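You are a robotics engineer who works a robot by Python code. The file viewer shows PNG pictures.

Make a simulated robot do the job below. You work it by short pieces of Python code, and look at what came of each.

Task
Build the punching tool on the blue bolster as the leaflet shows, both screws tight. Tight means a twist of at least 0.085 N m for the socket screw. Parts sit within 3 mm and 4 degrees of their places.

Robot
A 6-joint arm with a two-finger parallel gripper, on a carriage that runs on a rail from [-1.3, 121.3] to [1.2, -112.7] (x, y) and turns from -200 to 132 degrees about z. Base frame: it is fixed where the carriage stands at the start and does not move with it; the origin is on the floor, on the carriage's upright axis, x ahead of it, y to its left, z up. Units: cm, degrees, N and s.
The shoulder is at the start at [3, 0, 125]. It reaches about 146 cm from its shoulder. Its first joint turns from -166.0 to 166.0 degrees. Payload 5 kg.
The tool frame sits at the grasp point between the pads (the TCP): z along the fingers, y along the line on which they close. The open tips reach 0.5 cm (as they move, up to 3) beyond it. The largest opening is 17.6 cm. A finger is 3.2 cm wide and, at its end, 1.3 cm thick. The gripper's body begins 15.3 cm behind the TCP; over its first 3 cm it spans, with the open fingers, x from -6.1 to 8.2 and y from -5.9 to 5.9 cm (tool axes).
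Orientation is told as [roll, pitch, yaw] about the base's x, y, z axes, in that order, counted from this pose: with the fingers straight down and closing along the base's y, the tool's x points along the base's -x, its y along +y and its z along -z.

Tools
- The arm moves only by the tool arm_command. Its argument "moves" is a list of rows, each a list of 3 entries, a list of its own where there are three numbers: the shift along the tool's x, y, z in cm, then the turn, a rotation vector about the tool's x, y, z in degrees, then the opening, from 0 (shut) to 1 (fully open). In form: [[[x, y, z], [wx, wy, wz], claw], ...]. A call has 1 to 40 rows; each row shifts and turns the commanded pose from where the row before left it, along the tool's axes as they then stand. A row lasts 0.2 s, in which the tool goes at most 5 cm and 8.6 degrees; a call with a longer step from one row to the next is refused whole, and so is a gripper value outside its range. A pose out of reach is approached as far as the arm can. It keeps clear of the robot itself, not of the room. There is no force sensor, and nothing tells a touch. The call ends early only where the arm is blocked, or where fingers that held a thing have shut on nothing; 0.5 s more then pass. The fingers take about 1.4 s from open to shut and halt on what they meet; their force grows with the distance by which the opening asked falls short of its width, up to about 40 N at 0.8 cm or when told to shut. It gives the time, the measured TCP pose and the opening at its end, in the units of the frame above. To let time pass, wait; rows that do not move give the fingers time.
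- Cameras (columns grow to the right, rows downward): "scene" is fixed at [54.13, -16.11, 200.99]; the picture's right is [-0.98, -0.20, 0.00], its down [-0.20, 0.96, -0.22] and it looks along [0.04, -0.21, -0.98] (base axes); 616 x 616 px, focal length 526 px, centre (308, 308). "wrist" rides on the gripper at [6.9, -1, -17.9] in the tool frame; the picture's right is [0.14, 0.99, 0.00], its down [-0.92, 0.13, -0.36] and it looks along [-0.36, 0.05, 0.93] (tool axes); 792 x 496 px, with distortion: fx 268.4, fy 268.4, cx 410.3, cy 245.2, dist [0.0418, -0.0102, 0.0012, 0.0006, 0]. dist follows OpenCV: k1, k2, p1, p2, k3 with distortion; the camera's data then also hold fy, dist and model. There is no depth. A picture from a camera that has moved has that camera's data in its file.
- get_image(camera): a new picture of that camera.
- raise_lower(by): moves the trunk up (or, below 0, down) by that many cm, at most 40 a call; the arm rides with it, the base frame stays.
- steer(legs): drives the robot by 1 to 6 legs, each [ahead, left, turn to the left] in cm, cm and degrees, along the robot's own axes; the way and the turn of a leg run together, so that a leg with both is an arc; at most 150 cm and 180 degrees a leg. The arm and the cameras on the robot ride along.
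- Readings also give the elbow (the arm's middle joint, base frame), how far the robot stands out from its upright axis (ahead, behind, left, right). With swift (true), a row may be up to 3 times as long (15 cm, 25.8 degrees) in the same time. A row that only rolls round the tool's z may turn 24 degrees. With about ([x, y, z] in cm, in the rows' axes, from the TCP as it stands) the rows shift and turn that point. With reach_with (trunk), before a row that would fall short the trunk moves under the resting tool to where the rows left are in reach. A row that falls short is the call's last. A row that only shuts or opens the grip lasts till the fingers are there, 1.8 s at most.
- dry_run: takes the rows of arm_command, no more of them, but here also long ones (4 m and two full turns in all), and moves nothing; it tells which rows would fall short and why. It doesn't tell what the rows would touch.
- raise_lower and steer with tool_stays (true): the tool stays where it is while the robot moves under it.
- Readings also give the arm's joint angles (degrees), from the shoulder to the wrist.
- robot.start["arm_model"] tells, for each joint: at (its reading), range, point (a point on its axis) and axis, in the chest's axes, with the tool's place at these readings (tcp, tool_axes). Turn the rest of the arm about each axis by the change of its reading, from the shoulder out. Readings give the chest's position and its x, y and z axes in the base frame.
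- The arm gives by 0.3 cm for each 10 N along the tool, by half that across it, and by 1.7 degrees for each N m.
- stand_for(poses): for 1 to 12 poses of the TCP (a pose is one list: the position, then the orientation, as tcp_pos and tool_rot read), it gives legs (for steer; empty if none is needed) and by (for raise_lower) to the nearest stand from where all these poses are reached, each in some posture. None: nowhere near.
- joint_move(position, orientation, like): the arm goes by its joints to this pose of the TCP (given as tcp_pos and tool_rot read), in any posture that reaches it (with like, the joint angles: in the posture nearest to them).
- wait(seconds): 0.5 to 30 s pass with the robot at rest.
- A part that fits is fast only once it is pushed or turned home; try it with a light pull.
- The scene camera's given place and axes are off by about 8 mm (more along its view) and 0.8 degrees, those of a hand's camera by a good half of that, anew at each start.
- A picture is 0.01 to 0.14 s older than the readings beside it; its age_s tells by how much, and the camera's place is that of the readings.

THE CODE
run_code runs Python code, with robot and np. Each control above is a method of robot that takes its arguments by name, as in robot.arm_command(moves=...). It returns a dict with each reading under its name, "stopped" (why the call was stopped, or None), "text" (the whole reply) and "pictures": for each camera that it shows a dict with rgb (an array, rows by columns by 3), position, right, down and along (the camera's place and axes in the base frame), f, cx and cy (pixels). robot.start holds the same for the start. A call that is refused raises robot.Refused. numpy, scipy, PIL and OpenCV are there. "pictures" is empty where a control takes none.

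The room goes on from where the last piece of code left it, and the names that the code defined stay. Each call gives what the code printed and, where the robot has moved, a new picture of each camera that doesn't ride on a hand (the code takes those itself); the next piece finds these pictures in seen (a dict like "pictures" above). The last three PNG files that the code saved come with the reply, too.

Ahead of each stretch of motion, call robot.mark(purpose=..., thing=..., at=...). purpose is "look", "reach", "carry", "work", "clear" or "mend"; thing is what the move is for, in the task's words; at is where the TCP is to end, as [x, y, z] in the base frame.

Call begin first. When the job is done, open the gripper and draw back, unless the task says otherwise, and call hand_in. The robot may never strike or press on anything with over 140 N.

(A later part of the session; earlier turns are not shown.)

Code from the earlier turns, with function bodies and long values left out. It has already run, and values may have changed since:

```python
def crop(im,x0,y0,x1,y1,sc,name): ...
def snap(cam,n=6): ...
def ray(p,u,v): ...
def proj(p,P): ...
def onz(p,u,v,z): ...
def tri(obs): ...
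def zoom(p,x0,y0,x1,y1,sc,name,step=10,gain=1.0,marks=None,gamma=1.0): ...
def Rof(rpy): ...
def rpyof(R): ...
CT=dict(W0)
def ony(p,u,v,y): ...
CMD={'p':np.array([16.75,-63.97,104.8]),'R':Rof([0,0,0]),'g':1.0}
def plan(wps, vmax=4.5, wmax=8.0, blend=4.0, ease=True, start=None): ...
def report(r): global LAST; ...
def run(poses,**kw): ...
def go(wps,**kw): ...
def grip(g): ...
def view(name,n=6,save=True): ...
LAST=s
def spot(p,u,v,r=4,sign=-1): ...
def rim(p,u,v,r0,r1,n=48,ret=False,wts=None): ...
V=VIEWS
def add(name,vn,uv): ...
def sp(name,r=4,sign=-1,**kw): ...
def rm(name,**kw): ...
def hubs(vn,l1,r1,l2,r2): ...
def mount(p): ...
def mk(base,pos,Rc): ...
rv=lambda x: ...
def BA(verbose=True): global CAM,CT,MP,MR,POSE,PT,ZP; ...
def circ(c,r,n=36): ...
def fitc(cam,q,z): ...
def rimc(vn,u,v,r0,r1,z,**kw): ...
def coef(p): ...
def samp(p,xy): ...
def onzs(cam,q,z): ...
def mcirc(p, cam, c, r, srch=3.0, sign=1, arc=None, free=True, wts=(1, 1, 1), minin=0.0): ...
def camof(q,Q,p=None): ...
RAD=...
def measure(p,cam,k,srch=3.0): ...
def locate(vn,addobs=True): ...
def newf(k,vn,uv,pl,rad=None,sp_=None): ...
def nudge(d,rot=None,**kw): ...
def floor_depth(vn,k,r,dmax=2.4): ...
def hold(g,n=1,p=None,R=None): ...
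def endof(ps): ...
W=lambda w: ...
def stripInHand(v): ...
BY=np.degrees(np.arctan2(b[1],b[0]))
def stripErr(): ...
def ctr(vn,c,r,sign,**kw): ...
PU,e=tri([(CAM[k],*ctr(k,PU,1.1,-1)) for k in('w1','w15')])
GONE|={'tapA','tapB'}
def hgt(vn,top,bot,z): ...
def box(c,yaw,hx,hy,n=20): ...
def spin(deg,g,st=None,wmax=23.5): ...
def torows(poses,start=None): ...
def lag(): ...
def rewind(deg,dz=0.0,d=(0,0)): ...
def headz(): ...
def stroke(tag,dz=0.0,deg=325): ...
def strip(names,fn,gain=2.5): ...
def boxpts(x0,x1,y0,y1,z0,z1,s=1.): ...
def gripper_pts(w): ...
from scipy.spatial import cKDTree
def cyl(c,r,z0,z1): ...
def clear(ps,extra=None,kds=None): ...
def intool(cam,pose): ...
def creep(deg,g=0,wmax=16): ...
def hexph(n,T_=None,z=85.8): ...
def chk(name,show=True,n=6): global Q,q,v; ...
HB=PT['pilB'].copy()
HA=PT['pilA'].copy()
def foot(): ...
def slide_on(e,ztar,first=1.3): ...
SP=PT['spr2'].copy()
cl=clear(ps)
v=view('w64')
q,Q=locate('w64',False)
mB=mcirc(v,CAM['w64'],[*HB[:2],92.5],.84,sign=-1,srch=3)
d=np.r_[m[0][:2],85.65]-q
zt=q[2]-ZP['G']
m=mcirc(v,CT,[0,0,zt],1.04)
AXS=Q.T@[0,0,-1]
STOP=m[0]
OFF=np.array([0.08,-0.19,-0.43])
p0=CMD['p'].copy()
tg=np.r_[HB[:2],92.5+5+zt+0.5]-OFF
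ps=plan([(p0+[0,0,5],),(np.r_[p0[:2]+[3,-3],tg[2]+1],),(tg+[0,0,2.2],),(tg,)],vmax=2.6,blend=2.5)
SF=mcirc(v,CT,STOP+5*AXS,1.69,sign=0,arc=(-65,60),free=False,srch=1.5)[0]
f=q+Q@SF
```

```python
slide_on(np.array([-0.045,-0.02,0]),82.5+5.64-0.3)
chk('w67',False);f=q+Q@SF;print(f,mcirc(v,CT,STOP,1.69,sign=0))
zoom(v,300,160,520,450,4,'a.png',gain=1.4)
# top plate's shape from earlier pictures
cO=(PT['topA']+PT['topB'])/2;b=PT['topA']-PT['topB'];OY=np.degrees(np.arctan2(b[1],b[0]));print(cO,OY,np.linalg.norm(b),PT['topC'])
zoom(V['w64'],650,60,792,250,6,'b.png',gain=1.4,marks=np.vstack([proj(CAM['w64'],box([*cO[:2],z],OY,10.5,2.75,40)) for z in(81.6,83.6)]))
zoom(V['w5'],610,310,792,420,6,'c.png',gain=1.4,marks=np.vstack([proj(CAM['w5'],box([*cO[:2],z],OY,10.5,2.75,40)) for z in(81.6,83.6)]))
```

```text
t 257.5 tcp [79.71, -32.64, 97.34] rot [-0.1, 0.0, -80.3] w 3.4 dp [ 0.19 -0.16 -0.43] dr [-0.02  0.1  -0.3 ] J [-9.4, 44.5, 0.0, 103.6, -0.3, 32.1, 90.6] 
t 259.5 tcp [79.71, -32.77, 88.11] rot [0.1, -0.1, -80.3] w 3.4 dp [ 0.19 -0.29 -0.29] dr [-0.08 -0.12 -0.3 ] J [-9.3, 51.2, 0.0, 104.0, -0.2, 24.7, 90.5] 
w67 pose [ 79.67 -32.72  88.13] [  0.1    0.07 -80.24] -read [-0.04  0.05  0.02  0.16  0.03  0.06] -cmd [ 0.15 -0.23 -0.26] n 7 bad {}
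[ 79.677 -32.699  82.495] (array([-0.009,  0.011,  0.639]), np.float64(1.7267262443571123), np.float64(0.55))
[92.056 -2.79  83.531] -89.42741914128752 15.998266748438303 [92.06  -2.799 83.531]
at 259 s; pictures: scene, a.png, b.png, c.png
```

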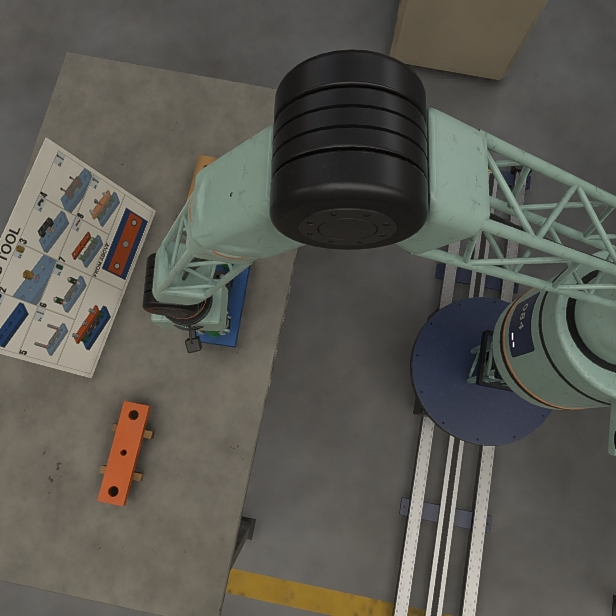

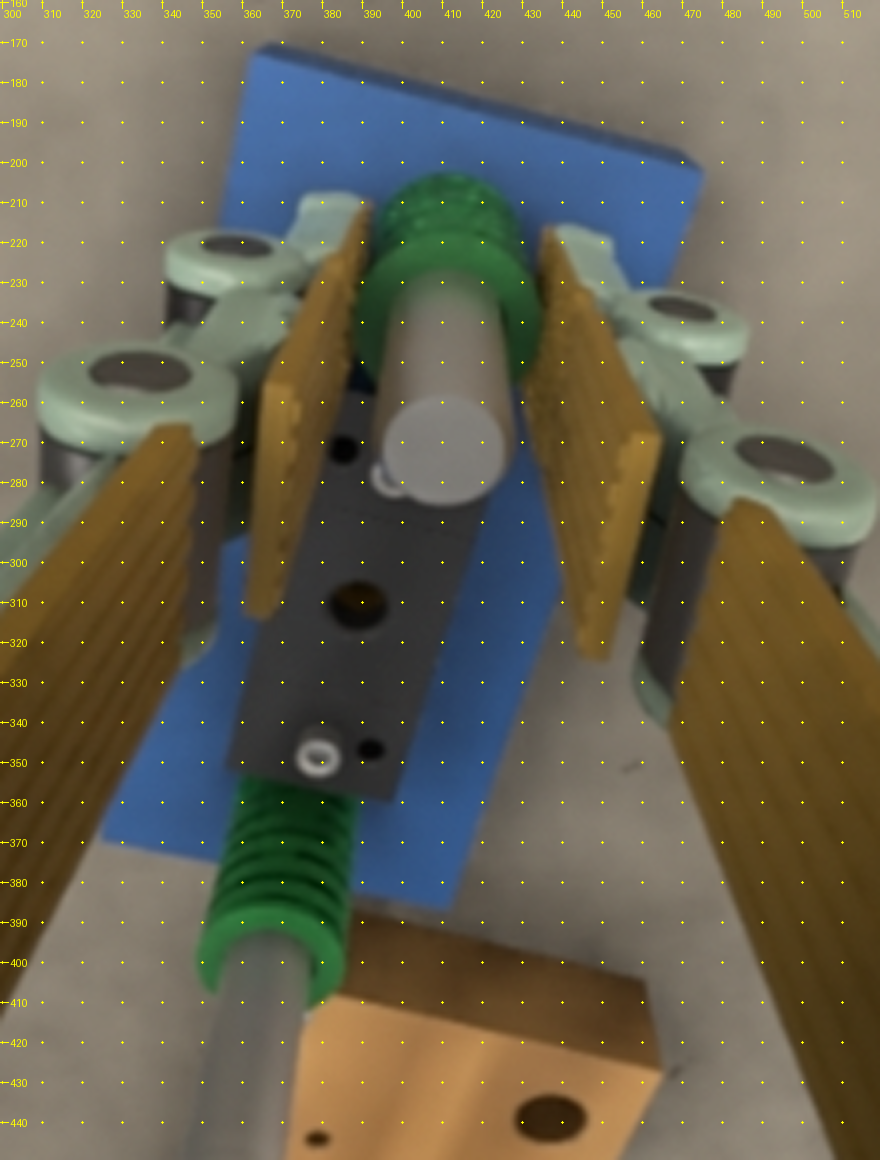

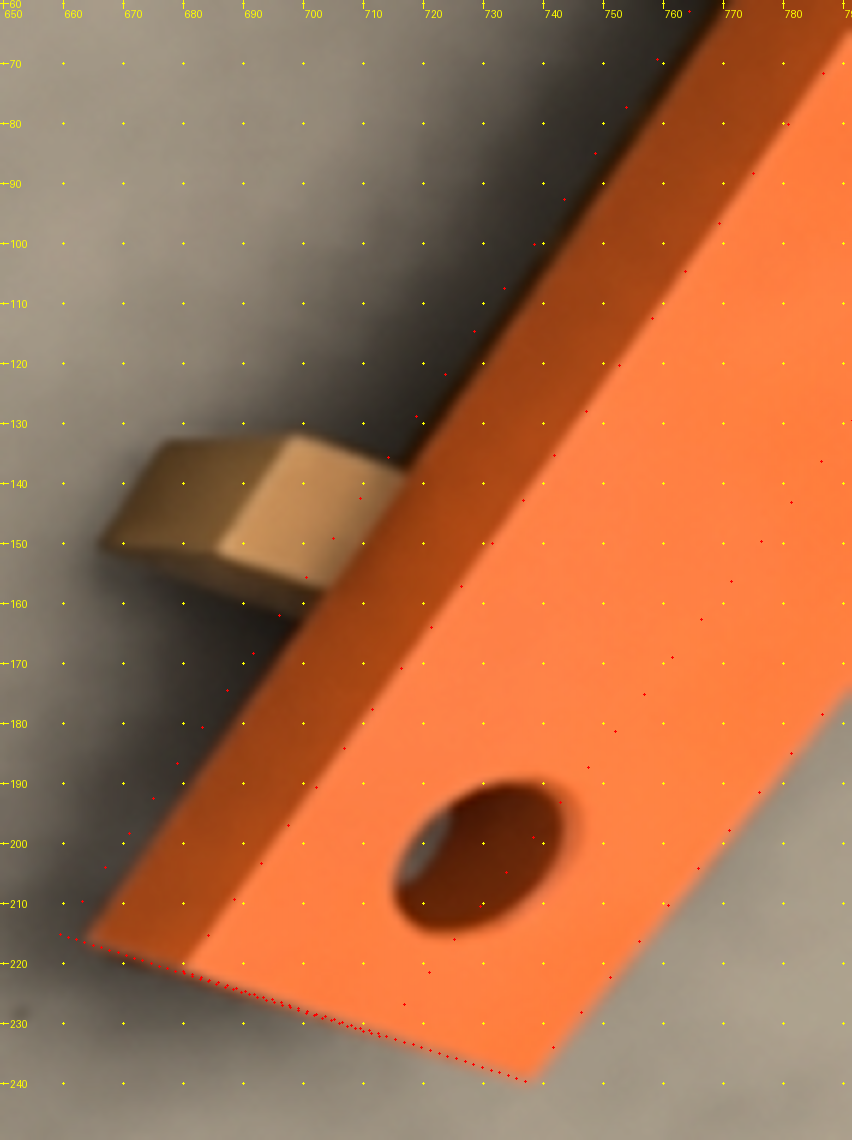

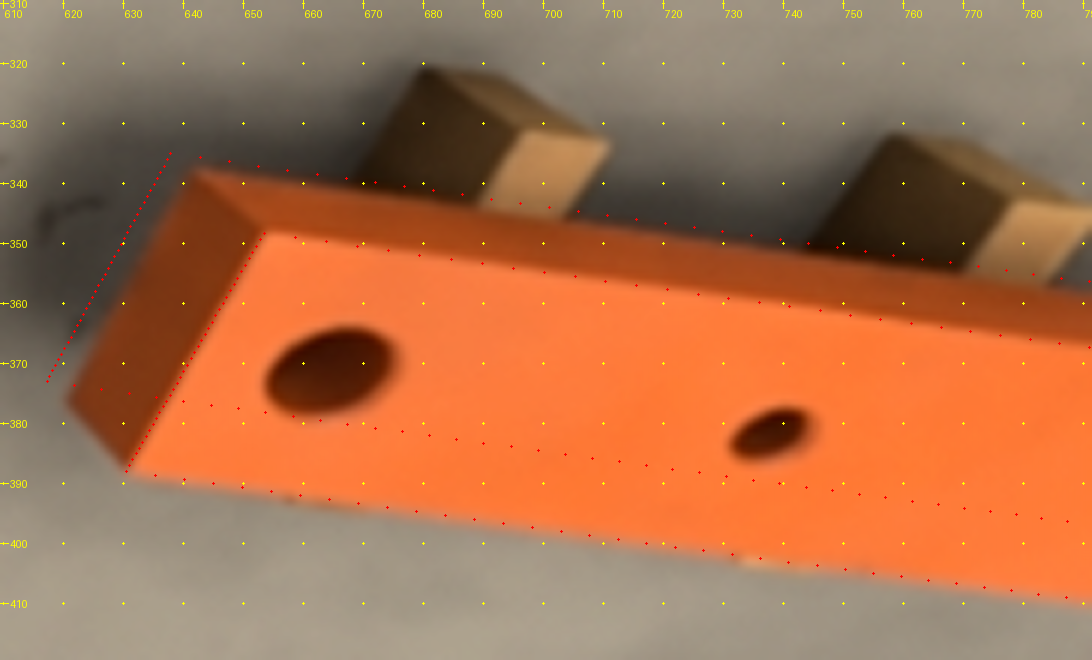

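```python
robot.mark(purpose='clear',thing='second green spring',at=[HB[0],HB[1],95])
grip(W(4.9))
p0=CMD['p'].copy();OFF=np.array([0.1,-0.2,-0.42]);Ro=Rof([0,0,OY+0.3])
robot.mark(purpose='reach',thing='orange top plate',at=[cO[0],cO[1],84.5])
ps=plan([(p0+[0,0,4.5],),(p0+[-0.2,1.5,8.5],None,W(5.5)),(np.r_[cO[:2]+[-.5,-2],93]-OFF,Ro,W(7.4)),(np.r_[cO[:2],89.5]-OFF,),(np.r_[cO[:2],87.5]-OFF,)],vmax=3.2,blend=2.5);cl=clear(ps);print(cl);assert cl[0][1][0]>1 and cl[0][0][0]>2
run(ps)
v=view('w68');q,Q=locate('w68',False)
for k in('topA','topB','topC'):print(mcirc(v,CAM['w68'],PT[k],RAD[k]))
```

```text
t 260.2 tcp [79.69, -32.73, 87.97] rot [0.0, -0.1, -80.3] w 4.93 dp [ 0.17 -0.25 -0.43] dr [-0.1  -0.02 -0.3 ] J [-9.3, 51.3, 0.0, 104.0, -0.3, 24.5, 90.7] 
([(np.float64(inf), 0), (np.float64(1.4), 0)], 16)
t 263.9 tcp [92.16, -2.83, 87.31] rot [-0.1, -0.3, -89.6] w 7.4 dp [ 0.2  -0.24 -0.61] dr [-0.3   0.1  -0.47] J [-25.3, 64.6, 0.0, 67.2, -0.4, 48.3, 115.9] 
w68 pose [92.15 -2.97 87.3 ] [ -0.11  -0.31 -89.58] -read [-0.01 -0.14 -0.01 -0.01  0.01  0.02] -cmd [ 0.19 -0.38 -0.62] n 10 bad {}
(array([ 92.126, -10.775,  83.531]), np.float64(1.033735223626541), np.float64(1.0))
(array([91.985,  5.196, 83.531]), np.float64(1.0305215030601786), np.float64(0.95))
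(array([92.056, -2.786, 83.531]), np.float64(0.6258035648649446), np.float64(1.0))
at 264 s; pictures: scene, w68.png
```

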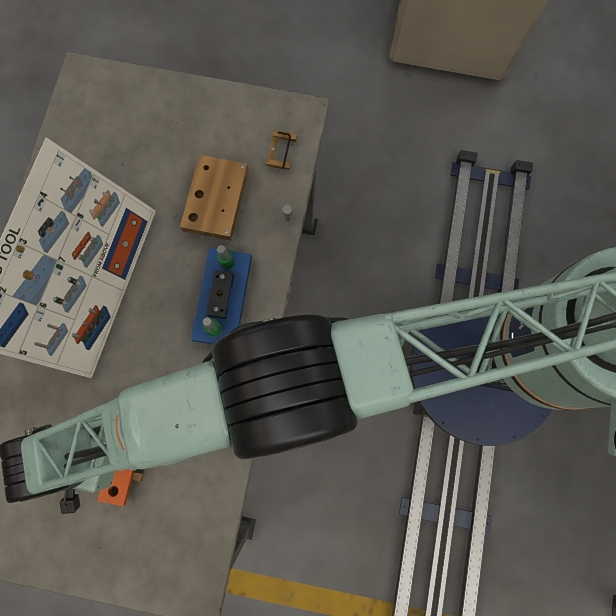

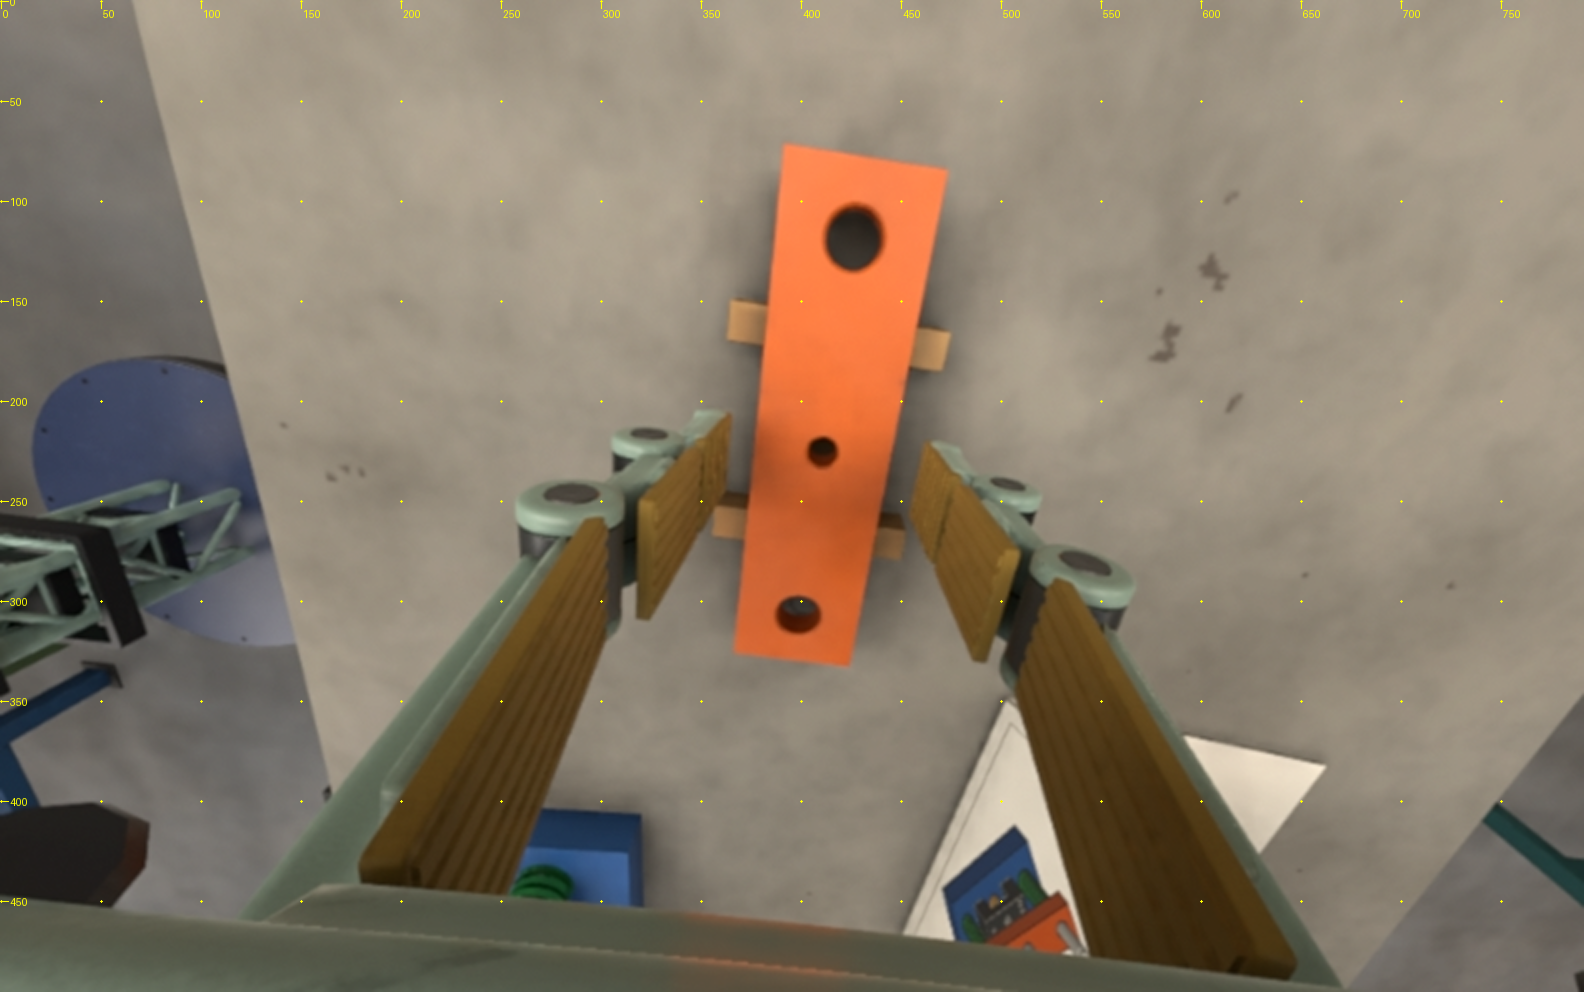

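```python
mA=mcirc(V['w66'],CAM['w66'],[*HA[:2],92.5],.84,sign=-1,srch=3);mB=mcirc(V['w67'],CAM['w67'],[*HB[:2],92.5],.84,sign=-1,srch=3);print(mA,mB)
d=np.r_[cO[:2],84.5]-q;p0=CMD['p'].copy()
go([(p0+d*[1,1,.3],rv([0.2,-0.05,0.05])@CMD['R']),(p0+d,)],vmax=1.5,blend=1)
run(hold(W(6.3))+hold(0));GONE|={'topA','topB','topC'}
chk('w69',False);zo=q[2]-ZP['O']
def plate():
    o=[mcirc(v,CT,[x,0,zo],r) for x,r in((-8,1.03),(8,1.03),(0,.62))];print(o);return [k[0] for k in o]
OH=plate()
Rb=Rof([0,0,BY+0.3]);OFF=np.array([0.12,-0.2,-0.62]);BC=(HA+HB)/2
tg=np.r_[BC[:2],92.5+1.0]-Rb@((OH[0]+OH[1])/2+[0,0,1.5])-OFF
robot.mark(purpose='carry',thing='orange top plate',at=[BC[0],BC[1],90.0])
p0=CMD['p'].copy()
ps=plan([(p0+[0,0,4],),(np.r_[p0[:2]+[-3,-6],tg[2]+2.5],),(tg+[0,0,2.5],Rb),(tg,)],vmax=2.8,blend=2.5);cl=clear(ps,boxpts(-10.5,10.5,-2.75,2.75,zo,zo+1.5));print(cl);assert cl[0][1][1]==len(ps)-1 and cl[0][0][0]>2
run(ps)
chk('w70',False);OH=plate()
for h,H in zip(OH,(mA[0],mB[0])):print(H-(q+Q@(h+[0,0,1.5])))
zoom(v,340,70,500,370,4,'a.png',gain=1.2)
```

```text
(array([ 80.526, -48.629,  92.5  ]), np.float64(0.8363510082739983), np.float64(1.0)) (array([ 79.639, -32.692,  92.5  ]), np.float64(0.831083552309269), np.float64(0.975))
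t 265.1 tcp [92.0, -2.52, 84.71] rot [0.0, -0.2, -89.6] w 7.4 dp [ 0.14 -0.11 -0.41] dr [-0.4   0.05 -0.52] J [-25.5, 66.4, 0.0, 66.7, -0.3, 47.0, 116.0] 
t 266.4 tcp [91.98, -2.54, 84.71] rot [0.0, -0.2, -89.6] w 5.59 dp [ 0.12 -0.13 -0.41] dr [-0.4   0.05 -0.52] J [-25.4, 66.4, 0.0, 66.8, -0.2, 46.9, 115.9] 
w69 pose [92.1 -2.7 84.7] [  0.    -0.21 -89.65] -read [ 0.12 -0.16 -0.01 -0.01 -0.   -0.05] -cmd [ 0.23 -0.29 -0.42] n 2 bad {}
[(array([-8.102,  0.004,  1.168]), np.float64(1.0345076268607294), np.float64(1.0)), (array([ 7.901, -0.011,  1.168]), np.float64(1.0328336360100472), np.float64(0.975)), (array([-0.109, -0.006,  1.168]), np.float64(0.6304637018702346), np.float64(1.0))]
([(np.float64(inf), 0), (np.float64(1.6), 19)], 20)
t 270.9 tcp [80.01, -40.72, 96.28] rot [-0.1, -0.2, -86.6] w 5.59 dp [ 0.03 -0.38 -0.51] dr [-0.21  0.09 -0.18] J [-3.4, 44.8, 0.0, 104.8, -0.4, 30.4, 91.2] 
w70 pose [ 80.03 -40.61  96.28] [  0.09  -0.2  -86.67] -read [ 0.02  0.11  0.    0.01 -0.19 -0.07] -cmd [ 0.05 -0.27 -0.51] n 7 bad {}
[(array([-8.096,  0.006,  1.168]), np.float64(1.0390262510044743), np.float64(0.825)), (array([ 7.904, -0.005,  1.168]), np.float64(1.031863486523857), np.float64(0.8)), (array([-0.113, -0.006,  1.168]), np.float64(0.6343634199273424), np.float64(0.975))]
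[ 0.015  0.073 -1.142]
[ 0.067  0.038 -1.085]
at 271 s; pictures: scene, a.png
```

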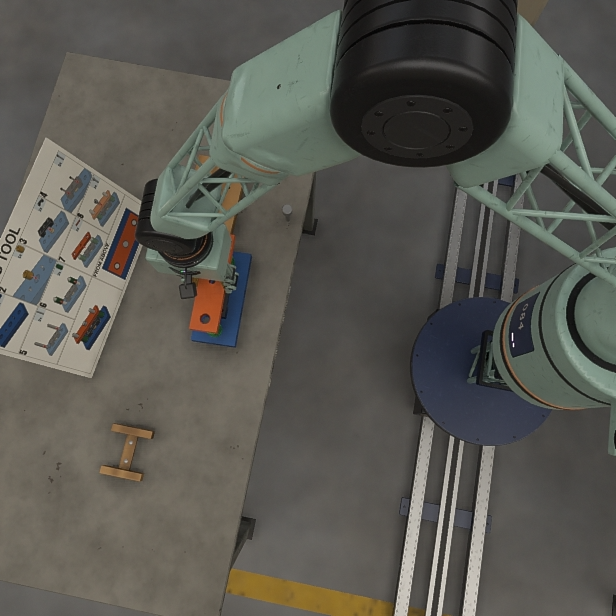

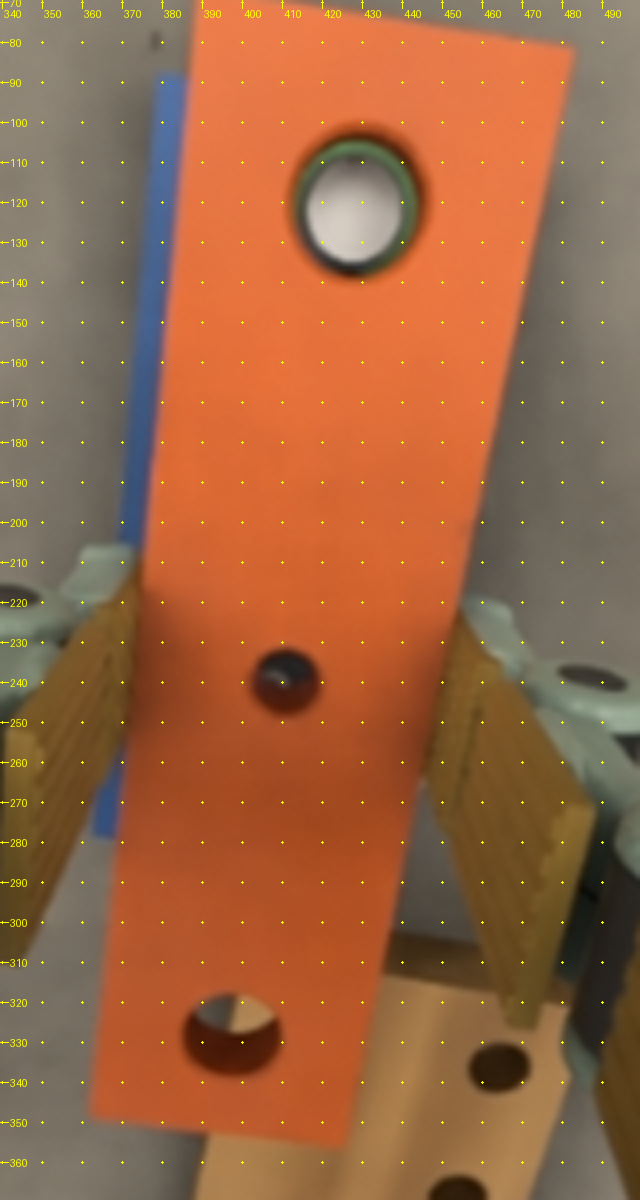

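```python
print(mcirc(v,CAM['w70'],mB[0],.84,sign=-1,srch=2))
z0=LAST['tcp_pos'][2];p0=CMD['p'].copy();e=np.array([0.035,0.045,0]);dz=87.5+1.5+zo-0.3-q[2]
r=go([(p0+e+[0,0,-.5],rv([0.15,0,-0.12])@CMD['R']),(p0+e+[0,0,-1.9],)],vmax=0.45,blend=.1)
chk('w71',False);OH=plate()
for h,H in zip(OH,(mA[0],mB[0])):print(H-(q+Q@(h+[0,0,1.5])))
assert z0-r['tcp_pos'][2]>1.55,'hung up'
go([(p0+e+[0,0,dz],)],vmax=0.9)
chk('w72',False);print(q[2]-zo-1.5,mcirc(v,CT,[0,0,zo],.62))
zoom(v,340,50,500,400,4,'a.png',gain=1.2)
```

```text
(array([ 79.611, -32.648,  92.5  ]), np.float64(0.8230806370273746), np.float64(0.925))
t 272.4 tcp [80.11, -40.51, 94.5] rot [0.0, -0.2, -86.6] w 5.59 dp [ 0.1  -0.22 -0.39] dr [-0.35 -0.01 -0.06] J [-3.5, 46.2, 0.0, 104.8, -0.3, 29.0, 91.3] 
w71 pose [ 80.12 -40.52  94.47] [  0.16  -0.18 -86.71] -read [ 0.01 -0.01 -0.03  0.03 -0.16 -0.11] -cmd [ 0.11 -0.23 -0.42] n 8 bad {}
[(array([-8.09 ,  0.004,  1.168]), np.float64(1.0401028228937261), np.float64(0.8)), (array([ 7.903, -0.01 ,  1.168]), np.float64(1.0282577652171507), np.float64(0.975)), (array([-0.115, -0.009,  1.168]), np.float64(0.6353655395194068), np.float64(0.975))]
[-0.07  -0.021  0.676]
[-0.025 -0.05   0.727]
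t 274.1 tcp [79.98, -40.6, 90.22] rot [-0.1, -0.2, -86.6] w 5.59 dp [-0.03 -0.31 -0.15] dr [-0.36  0.09 -0.06] J [-3.6, 49.4, 0.0, 104.9, -0.5, 25.7, 91.5] 
w72 pose [ 80.06 -40.48  90.13] [ -0.05  -0.09 -86.67] -read [ 0.08  0.12 -0.09  0.12 -0.04 -0.07] -cmd [ 0.05 -0.19 -0.24] n 6 bad {}
87.4667811467641 (array([-0.114, -0.008,  1.168]), np.float64(0.6265732143589564), np.float64(1.0))
at 274 s; pictures: scene, a.png
```

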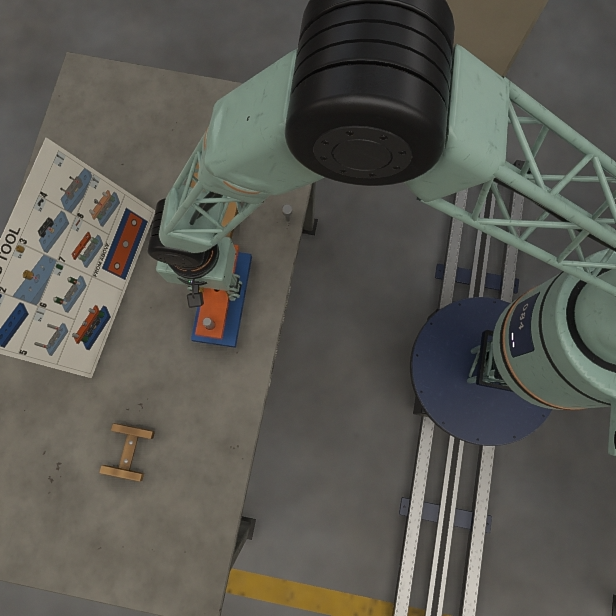

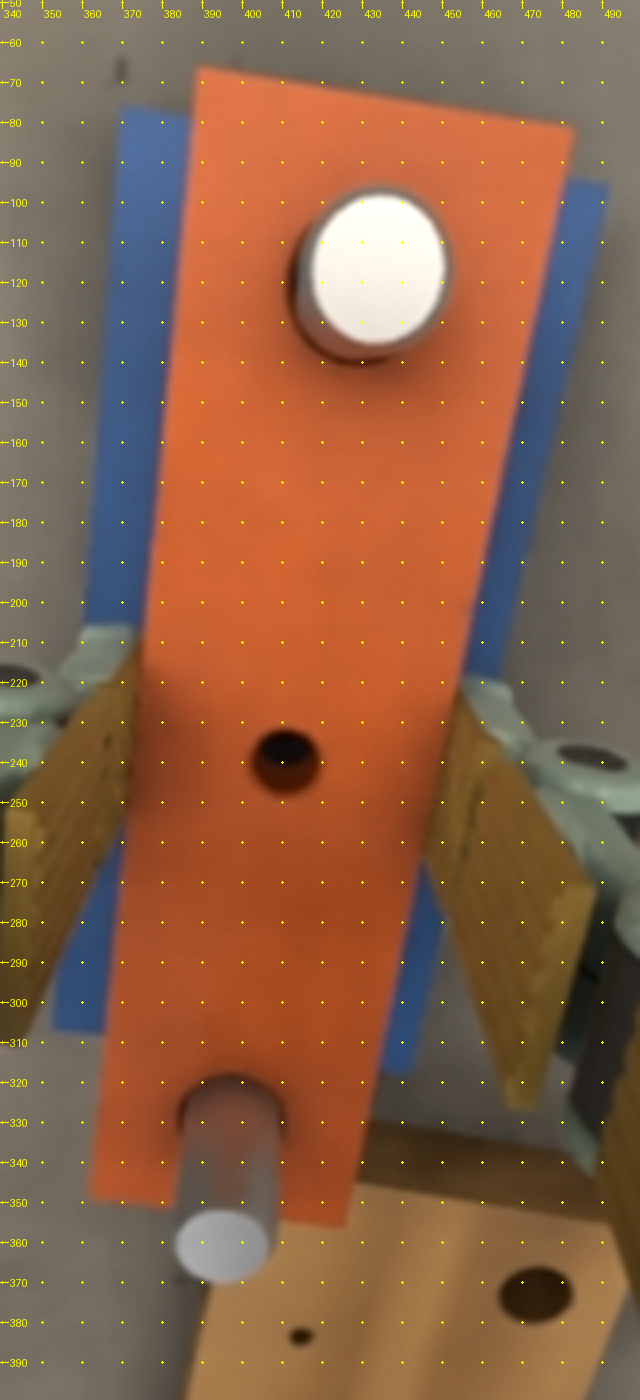

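```python
PC=q+Q@mcirc(v,CT,[0,0,zo],.62)[0];print(PC)
zoom(V['w18'],575,250,655,315,12,'a.png',gain=1.3,marks=np.vstack([proj(CAM['w18'],circ([*PU[:2],z],r)) for z,r in((86.2,1.07),(84.4,1.2),(80.05,.6))]))
robot.mark(purpose='clear',thing='orange top plate',at=[BC[0],BC[1],96])
grip(W(7.0))
p0=CMD['p'].copy();OFF=np.array([0.0,-0.2,-0.36]);Ru=Rof([0,0,-86.4])
robot.mark(purpose='reach',thing='punch',at=[PU[0],PU[1],87.7])
ps=plan([(p0+[0,0,3.5],),(p0+[0,0,8.5],),(np.r_[PU[:2]+[.5,1.5],95]-OFF,Ru,W(4)),(np.r_[PU[:2],91.5]-OFF,),(np.r_[PU[:2],89.8]-OFF,)],vmax=3.0,blend=2.5);cl=clear(ps);print(cl);assert cl[0][1][0]>1.5
run(ps)
v=view('w73');q,Q=locate('w73',False)
m=mcirc(v,CAM['w73'],PU,1.07,sign=0);print(m)
```

```text
[ 80.062 -40.6    88.967]
t 274.8 tcp [79.98, -40.52, 89.92] rot [-0.1, -0.2, -86.6] w 7.04 dp [-0.03 -0.23 -0.45] dr [-0.36  0.09 -0.06] J [-3.6, 49.5, 0.0, 104.9, -0.6, 25.6, 91.5] 
([(np.float64(inf), 0), (np.float64(1.8), 7)], 15)
t 278.3 tcp [69.45, -62.87, 89.88] rot [-0.3, -0.2, -86.6] w 4.04 dp [-0.04 -0.06 -0.28] dr [-0.22  0.29 -0.2 ] J [14.9, 46.1, 0.0, 116.7, -0.7, 17.3, 73.0] 
w73 pose [ 69.42 -62.82  89.76] [ -0.31  -0.14 -86.57] -read [-0.03  0.05 -0.12  0.06  0.02  0.03] -cmd [-0.07 -0.01 -0.4 ] n 10 bad {}
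(array([ 69.483, -63.036,  86.18 ]), np.float64(1.0619534627225904), np.float64(0.95))
at 278 s; pictures: scene, a.png, w73.png
```

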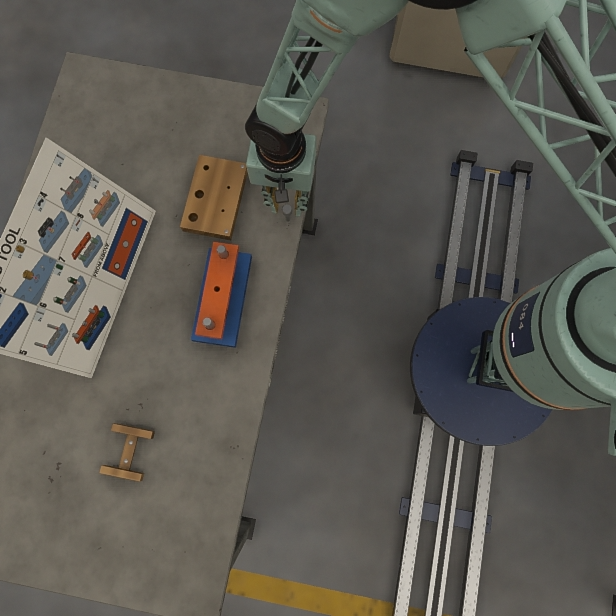

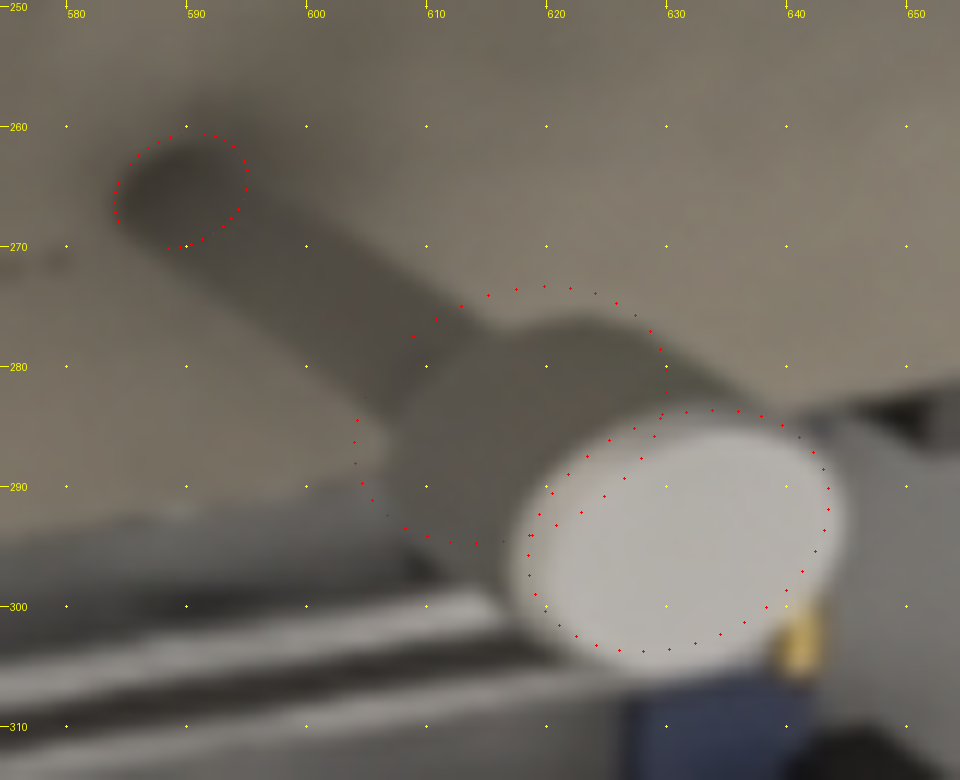

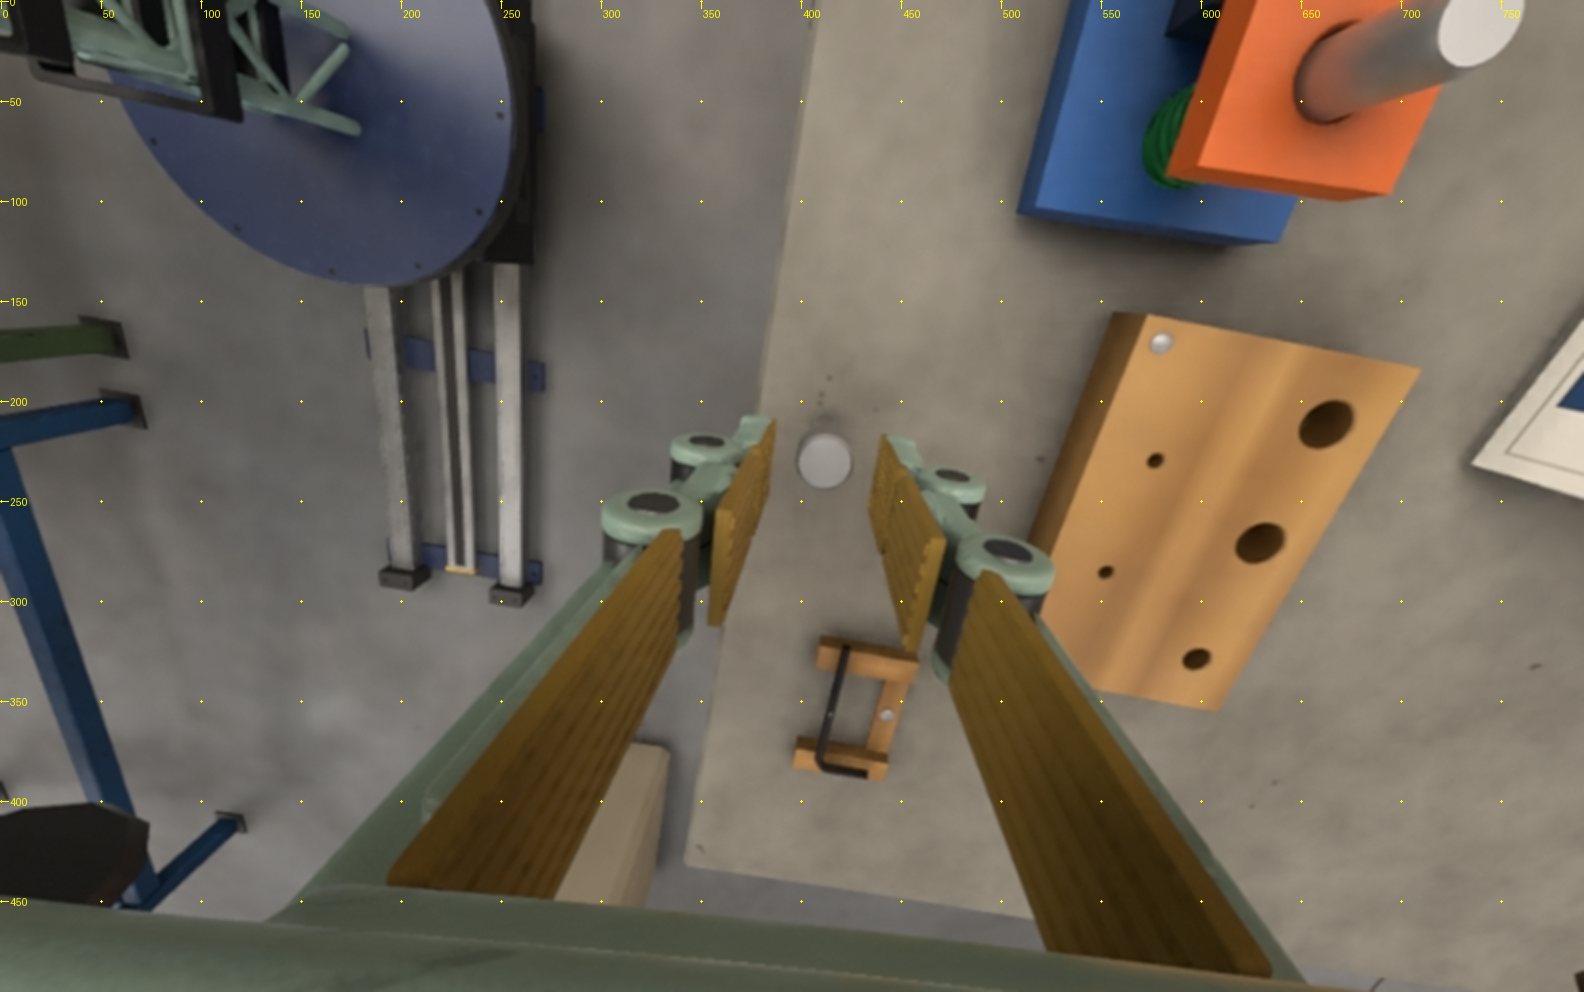

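```python
PU,e=tri([(CAM[k],*proj(CAM[k],mcirc(V[k],CAM[k],[69.48,-63,86.28],1.07,sign=-1,srch=2)[0])) for k in('w15','w59','w73','w47','w54','w58')]);print(PU,e)
d=np.r_[PU[:2],87.88]-q;p0=CMD['p'].copy();d[:2]*=0.75
go([(p0+d*[1,1,.35],rv([0.15,-0.2,0])@CMD['R']),(p0+d,)],vmax=1.0,blend=.6)
chk('w74',False);c=Q.T@(PU-q);m=mcirc(v,CT,c,1.07,sign=0);print(c,m)
assert abs(m[0][1])<.15
run(hold(W(3.2))+hold(W(2.7))+hold(W(2.3))+hold(0))
chk('w75',False);c=Q.T@(PU-q);m=mcirc(v,CT,c,1.07,sign=0);print(c,m);UT=m[0];UF=Q.T@(np.r_[PU[:2],80.03]-q)
zoom(v,375,185,450,270,11,'a.png',gain=1.7,marks=np.vstack([proj(CT,circ(UF,.6))]))
```

```text
[ 69.467 -62.973  86.255] [0.02, 0.02, 0.04, 0.03, 0.02, 0.01]
t 279.3 tcp [69.6, -63.03, 87.97] rot [0.3, -0.1, -86.6] w 4.04 dp [ 0.07 -0.1  -0.31] dr [-0.23 -0.11 -0.2 ] J [15.2, 47.7, 0.0, 116.7, -0.1, 15.3, 72.2] 
w74 pose [ 69.52 -63.06  87.94] [  0.24  -0.1  -86.58] -read [-0.08 -0.03 -0.03  0.    0.06  0.02] -cmd [-0.01 -0.13 -0.34] n 9 bad {}
[ 0.091 -0.053  1.685] (array([ 0.039, -0.051,  1.685]), np.float64(1.0585193780863356), np.float64(1.0))
t 281.5 tcp [69.6, -63.02, 88.0] rot [0.4, -0.1, -86.5] w 2.34 dp [ 0.07 -0.09 -0.28] dr [-0.22 -0.21 -0.1 ] J [15.2, 47.7, 0.0, 116.8, 0.0, 15.3, 72.2] 
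w75 pose [ 69.52 -63.05  87.97] [  0.3   -0.11 -86.58] -read [-0.08 -0.03 -0.03 -0.02  0.1  -0.08] -cmd [-0.01 -0.12 -0.31] n 9 bad {}
[ 0.079 -0.056  1.71 ] (array([0.05 , 0.012, 1.71 ]), np.float64(1.0599813431131684), np.float64(0.825))
at 282 s; pictures: scene, a.png
```

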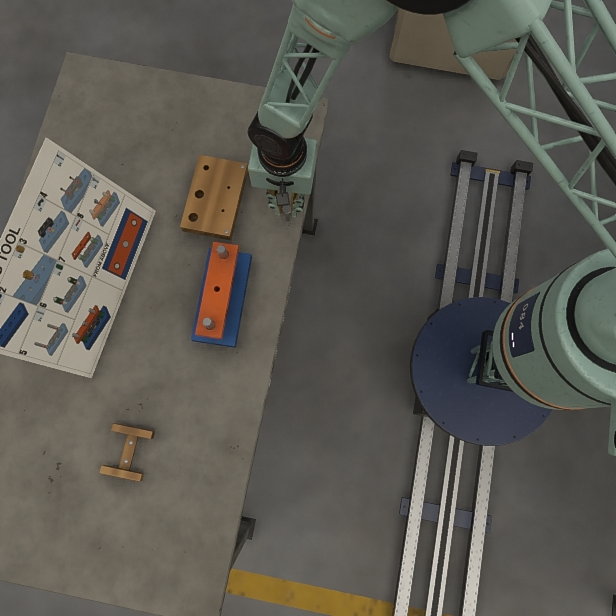

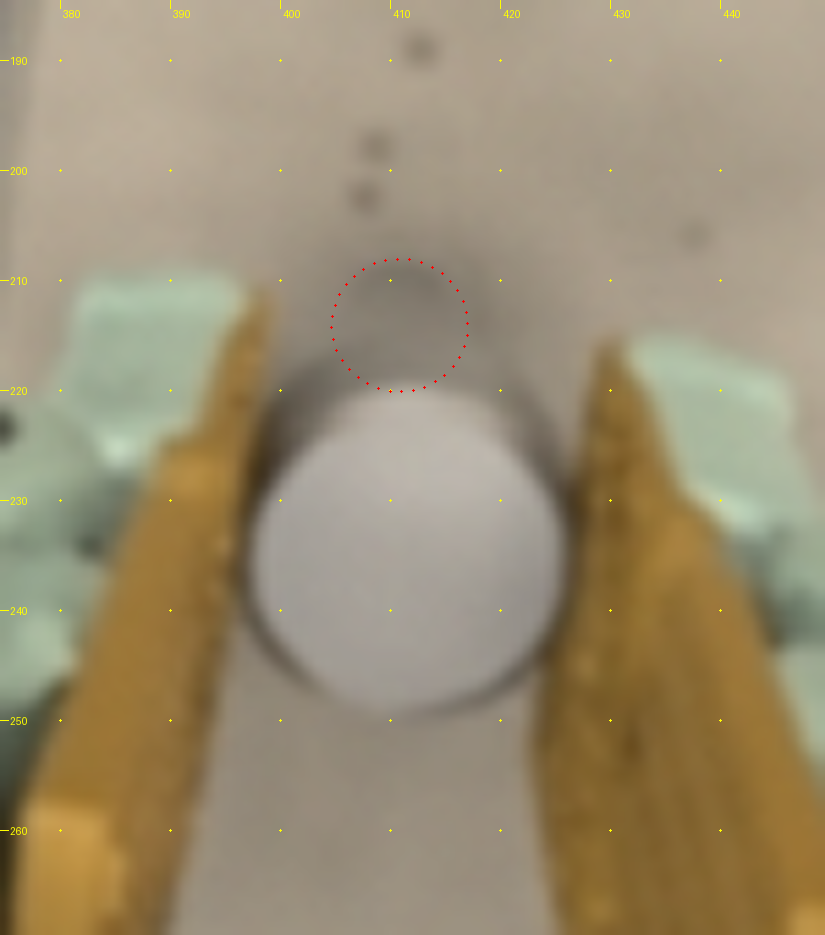

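```python
robot.mark(purpose='carry',thing='punch',at=[PC[0],PC[1],92.25])
OFF=np.array([0.06,-0.25,-0.42]);Ru=Rof([0,0,-86.4]);tg=np.r_[PC[:2],89.7]-Ru@UF-OFF;p0=CMD['p'].copy()
ps=plan([(p0+[0,0,5],),(np.r_[p0[:2]+[2.5,6],101.5],),(tg+[-0.3,-.5,4],Ru),(tg+[0,0,1.5],),(tg,)],vmax=2.8,blend=2.5);cl=clear(ps,cyl([0,0],.7,2,8));print(cl);assert cl[0][1][0]>1.5
run(ps)
chk('w76',False);f=q+Q@UF;print(f,PC-f)
m=mcirc(v,CT,UF,.6,sign=0,arc=(-80,70),free=False,srch=1.5);print(m)
for H in(HA,HB):print(mcirc(v,CAM['w76'],[*H[:2],92.5],.84,sign=0))
zoom(v,385,190,440,255,15,'a.png',gain=1.5,marks=np.vstack([proj(CT,circ(UF,.6,18))]))
```

```text
([(np.float64(inf), 0), (np.float64(2.8), 9)], 15)
t 285.0 tcp [80.35, -40.81, 97.61] rot [0.3, -0.1, -86.6] w 2.34 dp [ 0.25 -0.37 -0.45] dr [-0.08 -0.31 -0.2 ] J [-3.3, 43.9, 0.0, 104.6, -0.1, 31.3, 90.7] 
w76 pose [ 80.24 -40.74  97.55] [  0.36  -0.08 -86.55] -read [-0.11  0.07 -0.06  0.02 -0.06  0.05] -cmd [ 0.14 -0.3  -0.5 ] n 8 bad {'b7': 0.6}
[ 80.197 -40.658  89.615] [-0.135  0.058 -0.648]
(array([ 0.106, -0.117,  7.935]), np.float64(0.6), np.float64(0.7333333333333333))
(array([ 80.547, -48.6  ,  92.5  ]), np.float64(0.8282605793049901), np.float64(0.975))
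(array([ 79.627, -32.624,  92.5  ]), np.float64(0.8349378258733914), np.float64(1.0))
at 285 s; pictures: scene, a.png
```

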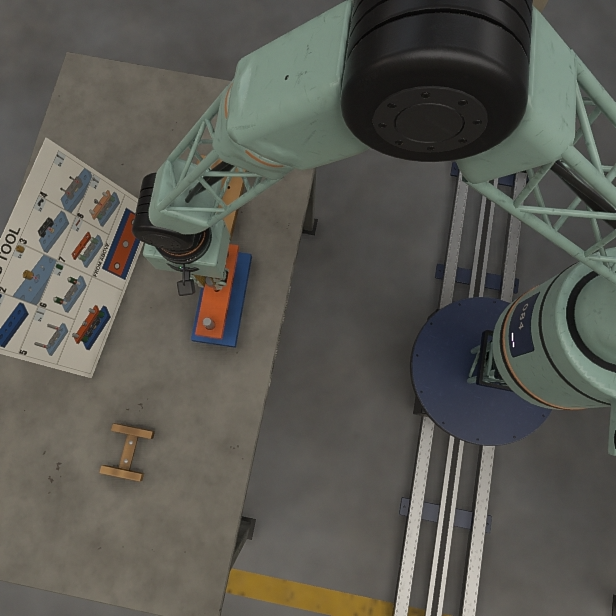

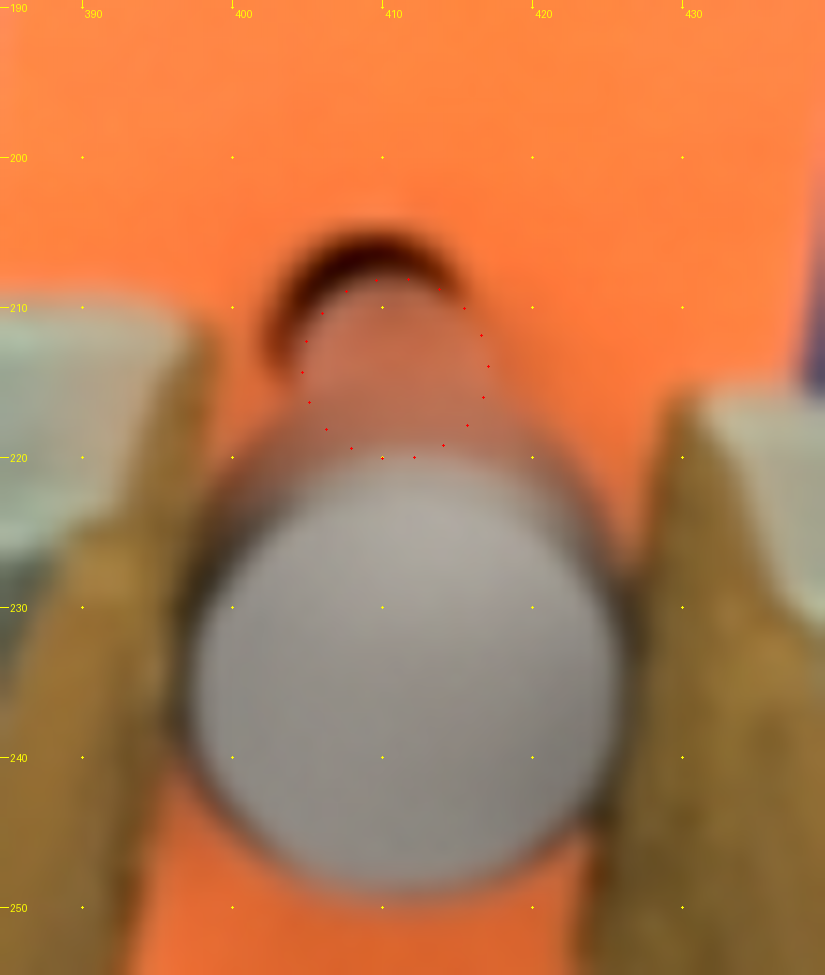

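```python
z0=LAST['tcp_pos'][2];p0=CMD['p'].copy();e=np.array([-0.09,0.04,0])
r=go([(p0+e+[0,0,-.25],),(p0+e+[0,0,-1.4],)],vmax=0.45,blend=.1)
assert z0-r['tcp_pos'][2]>1.0,'hung up'
go([(p0+e+[-0.02,0,-5.55],)],vmax=0.7)
chk('w77',False);f=q+Q@UF;print('tip',f,'top',q+Q@UT,mcirc(v,CT,UT,1.07,sign=0))
zoom(v,340,70,500,400,4,'a.png',gain=1.2)
```

```text
t 286.2 tcp [80.03, -40.57, 96.17] rot [0.3, -0.2, -86.5] w 2.34 dp [ 0.02 -0.17 -0.49] dr [-0.18 -0.31 -0.1 ] J [-3.5, 44.8, 0.0, 104.8, -0.3, 30.1, 91.0] 
t 288.0 tcp [80.0, -40.66, 92.19] rot [0.4, -0.1, -86.6] w 2.34 dp [ 0.01 -0.26 -0.32] dr [-0.08 -0.41 -0.2 ] J [-3.4, 47.7, 0.0, 105.1, -0.2, 26.9, 90.8] 
w77 pose [ 80.08 -40.65  92.25] [  0.45  -0.05 -86.54] -read [ 0.08  0.01  0.06  0.06 -0.05  0.06] -cmd [ 0.09 -0.25 -0.26] n 7 bad {}
tip [ 80.046 -40.564  84.311] top [ 80.1   -40.597  90.537] (array([0.033, 0.015, 1.71 ]), np.float64(1.0748634214369415), np.float64(0.825))
at 288 s; pictures: scene, a.png
```

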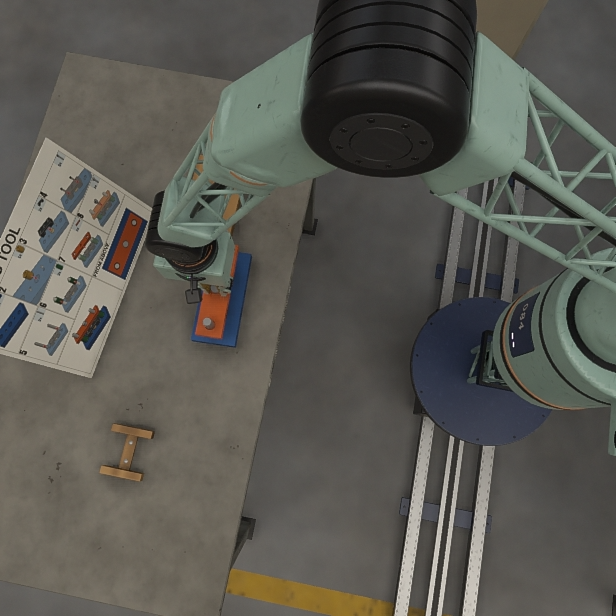

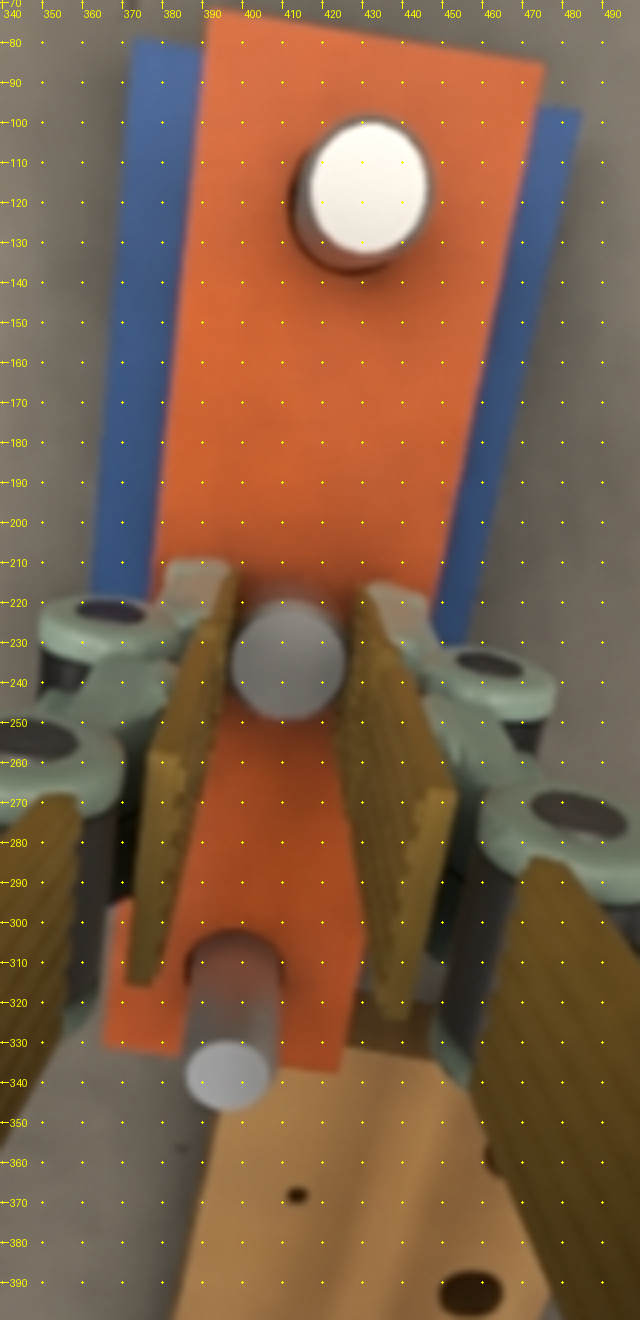

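```python
robot.mark(purpose='clear',thing='punch',at=[55,-42,103])
pp=CMD['p']+[0,0,0.2]
run(hold(0,1,pp)+hold(W(4.2),1,pp))
p0=CMD['p'].copy()
ps=plan([(p0+[0,0,3.5],),(p0+[0,0,7.5],None,W(6)),([55,-42,103],[0,0,-75],W(9))],vmax=3.5,blend=3);print(clear(ps));run(ps)
v=view('w78',n=10);q,Q=locate('w78',False)
cam=CAM['w78'];u=proj(cam,[*BC[:2],86]).astype(int);print(u)
for n_,c,r_ in(('pilA',[*HA[:2],92.5],.84),('pilB',[*HB[:2],92.5],.84),('punch',[*BC[:2],90.56],1.07)):print(n_,np.round(c,2),mcirc(v,cam,c,r_,sign=0))
zoom(v,max(0,u[0]-130),max(0,u[1]-120),min(792,u[0]+130),u[1]+120,4,'a.png',gain=1.5,step=50,marks=np.vstack([proj(cam,box([*BC[:2],89.1],BY,10.5,2.8,30))]))
sc3=snap('scene');zoom(sc3,90,110,330,380,4,'b.png',step=50,gain=1.3)
```

```text
t 288.9 tcp [80.0, -40.63, 92.2] rot [-0.2, -0.2, -86.6] w 4.16 dp [ 0.01 -0.23 -0.51] dr [-0.21  0.19 -0.2 ] J [-3.5, 47.8, 0.0, 104.7, -0.5, 27.7, 91.2] 
([(np.float64(inf), 0), (np.float64(5.5), 0)], 11)
t 291.9 tcp [55.17, -42.06, 102.53] rot [0.0, -0.4, -75.2] w 9.07 dp [ 0.17 -0.06 -0.47] dr [-0.39 -0.1  -0.2 ] J [-4.0, 28.4, 0.0, 136.1, -1.3, 15.5, 81.1] 
w78 pose [ 55.19 -41.94 102.51] [ -0.01  -0.36 -75.18] -read [ 0.02  0.12 -0.02  0.04  0.02  0.02] -cmd [ 0.19  0.06 -0.49] n 8 bad {'n3': 0.6}
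[584 259]
pilA [ 80.56 -48.62  92.5 ] (array([ 80.591, -48.777,  92.5  ]), np.float64(0.7804752201484182), np.float64(0.3))
pilB [ 79.64 -32.65  92.5 ] (array([ 79.645, -32.596,  92.5  ]), np.float64(0.8302515758229703), np.float64(1.0))
punch [ 80.1  -40.64  90.56] (array([ 80.124, -40.538,  90.56 ]), np.float64(1.1982402414623117), np.float64(0.9))
at 292 s; pictures: scene, w78.png, a.png, b.png
```

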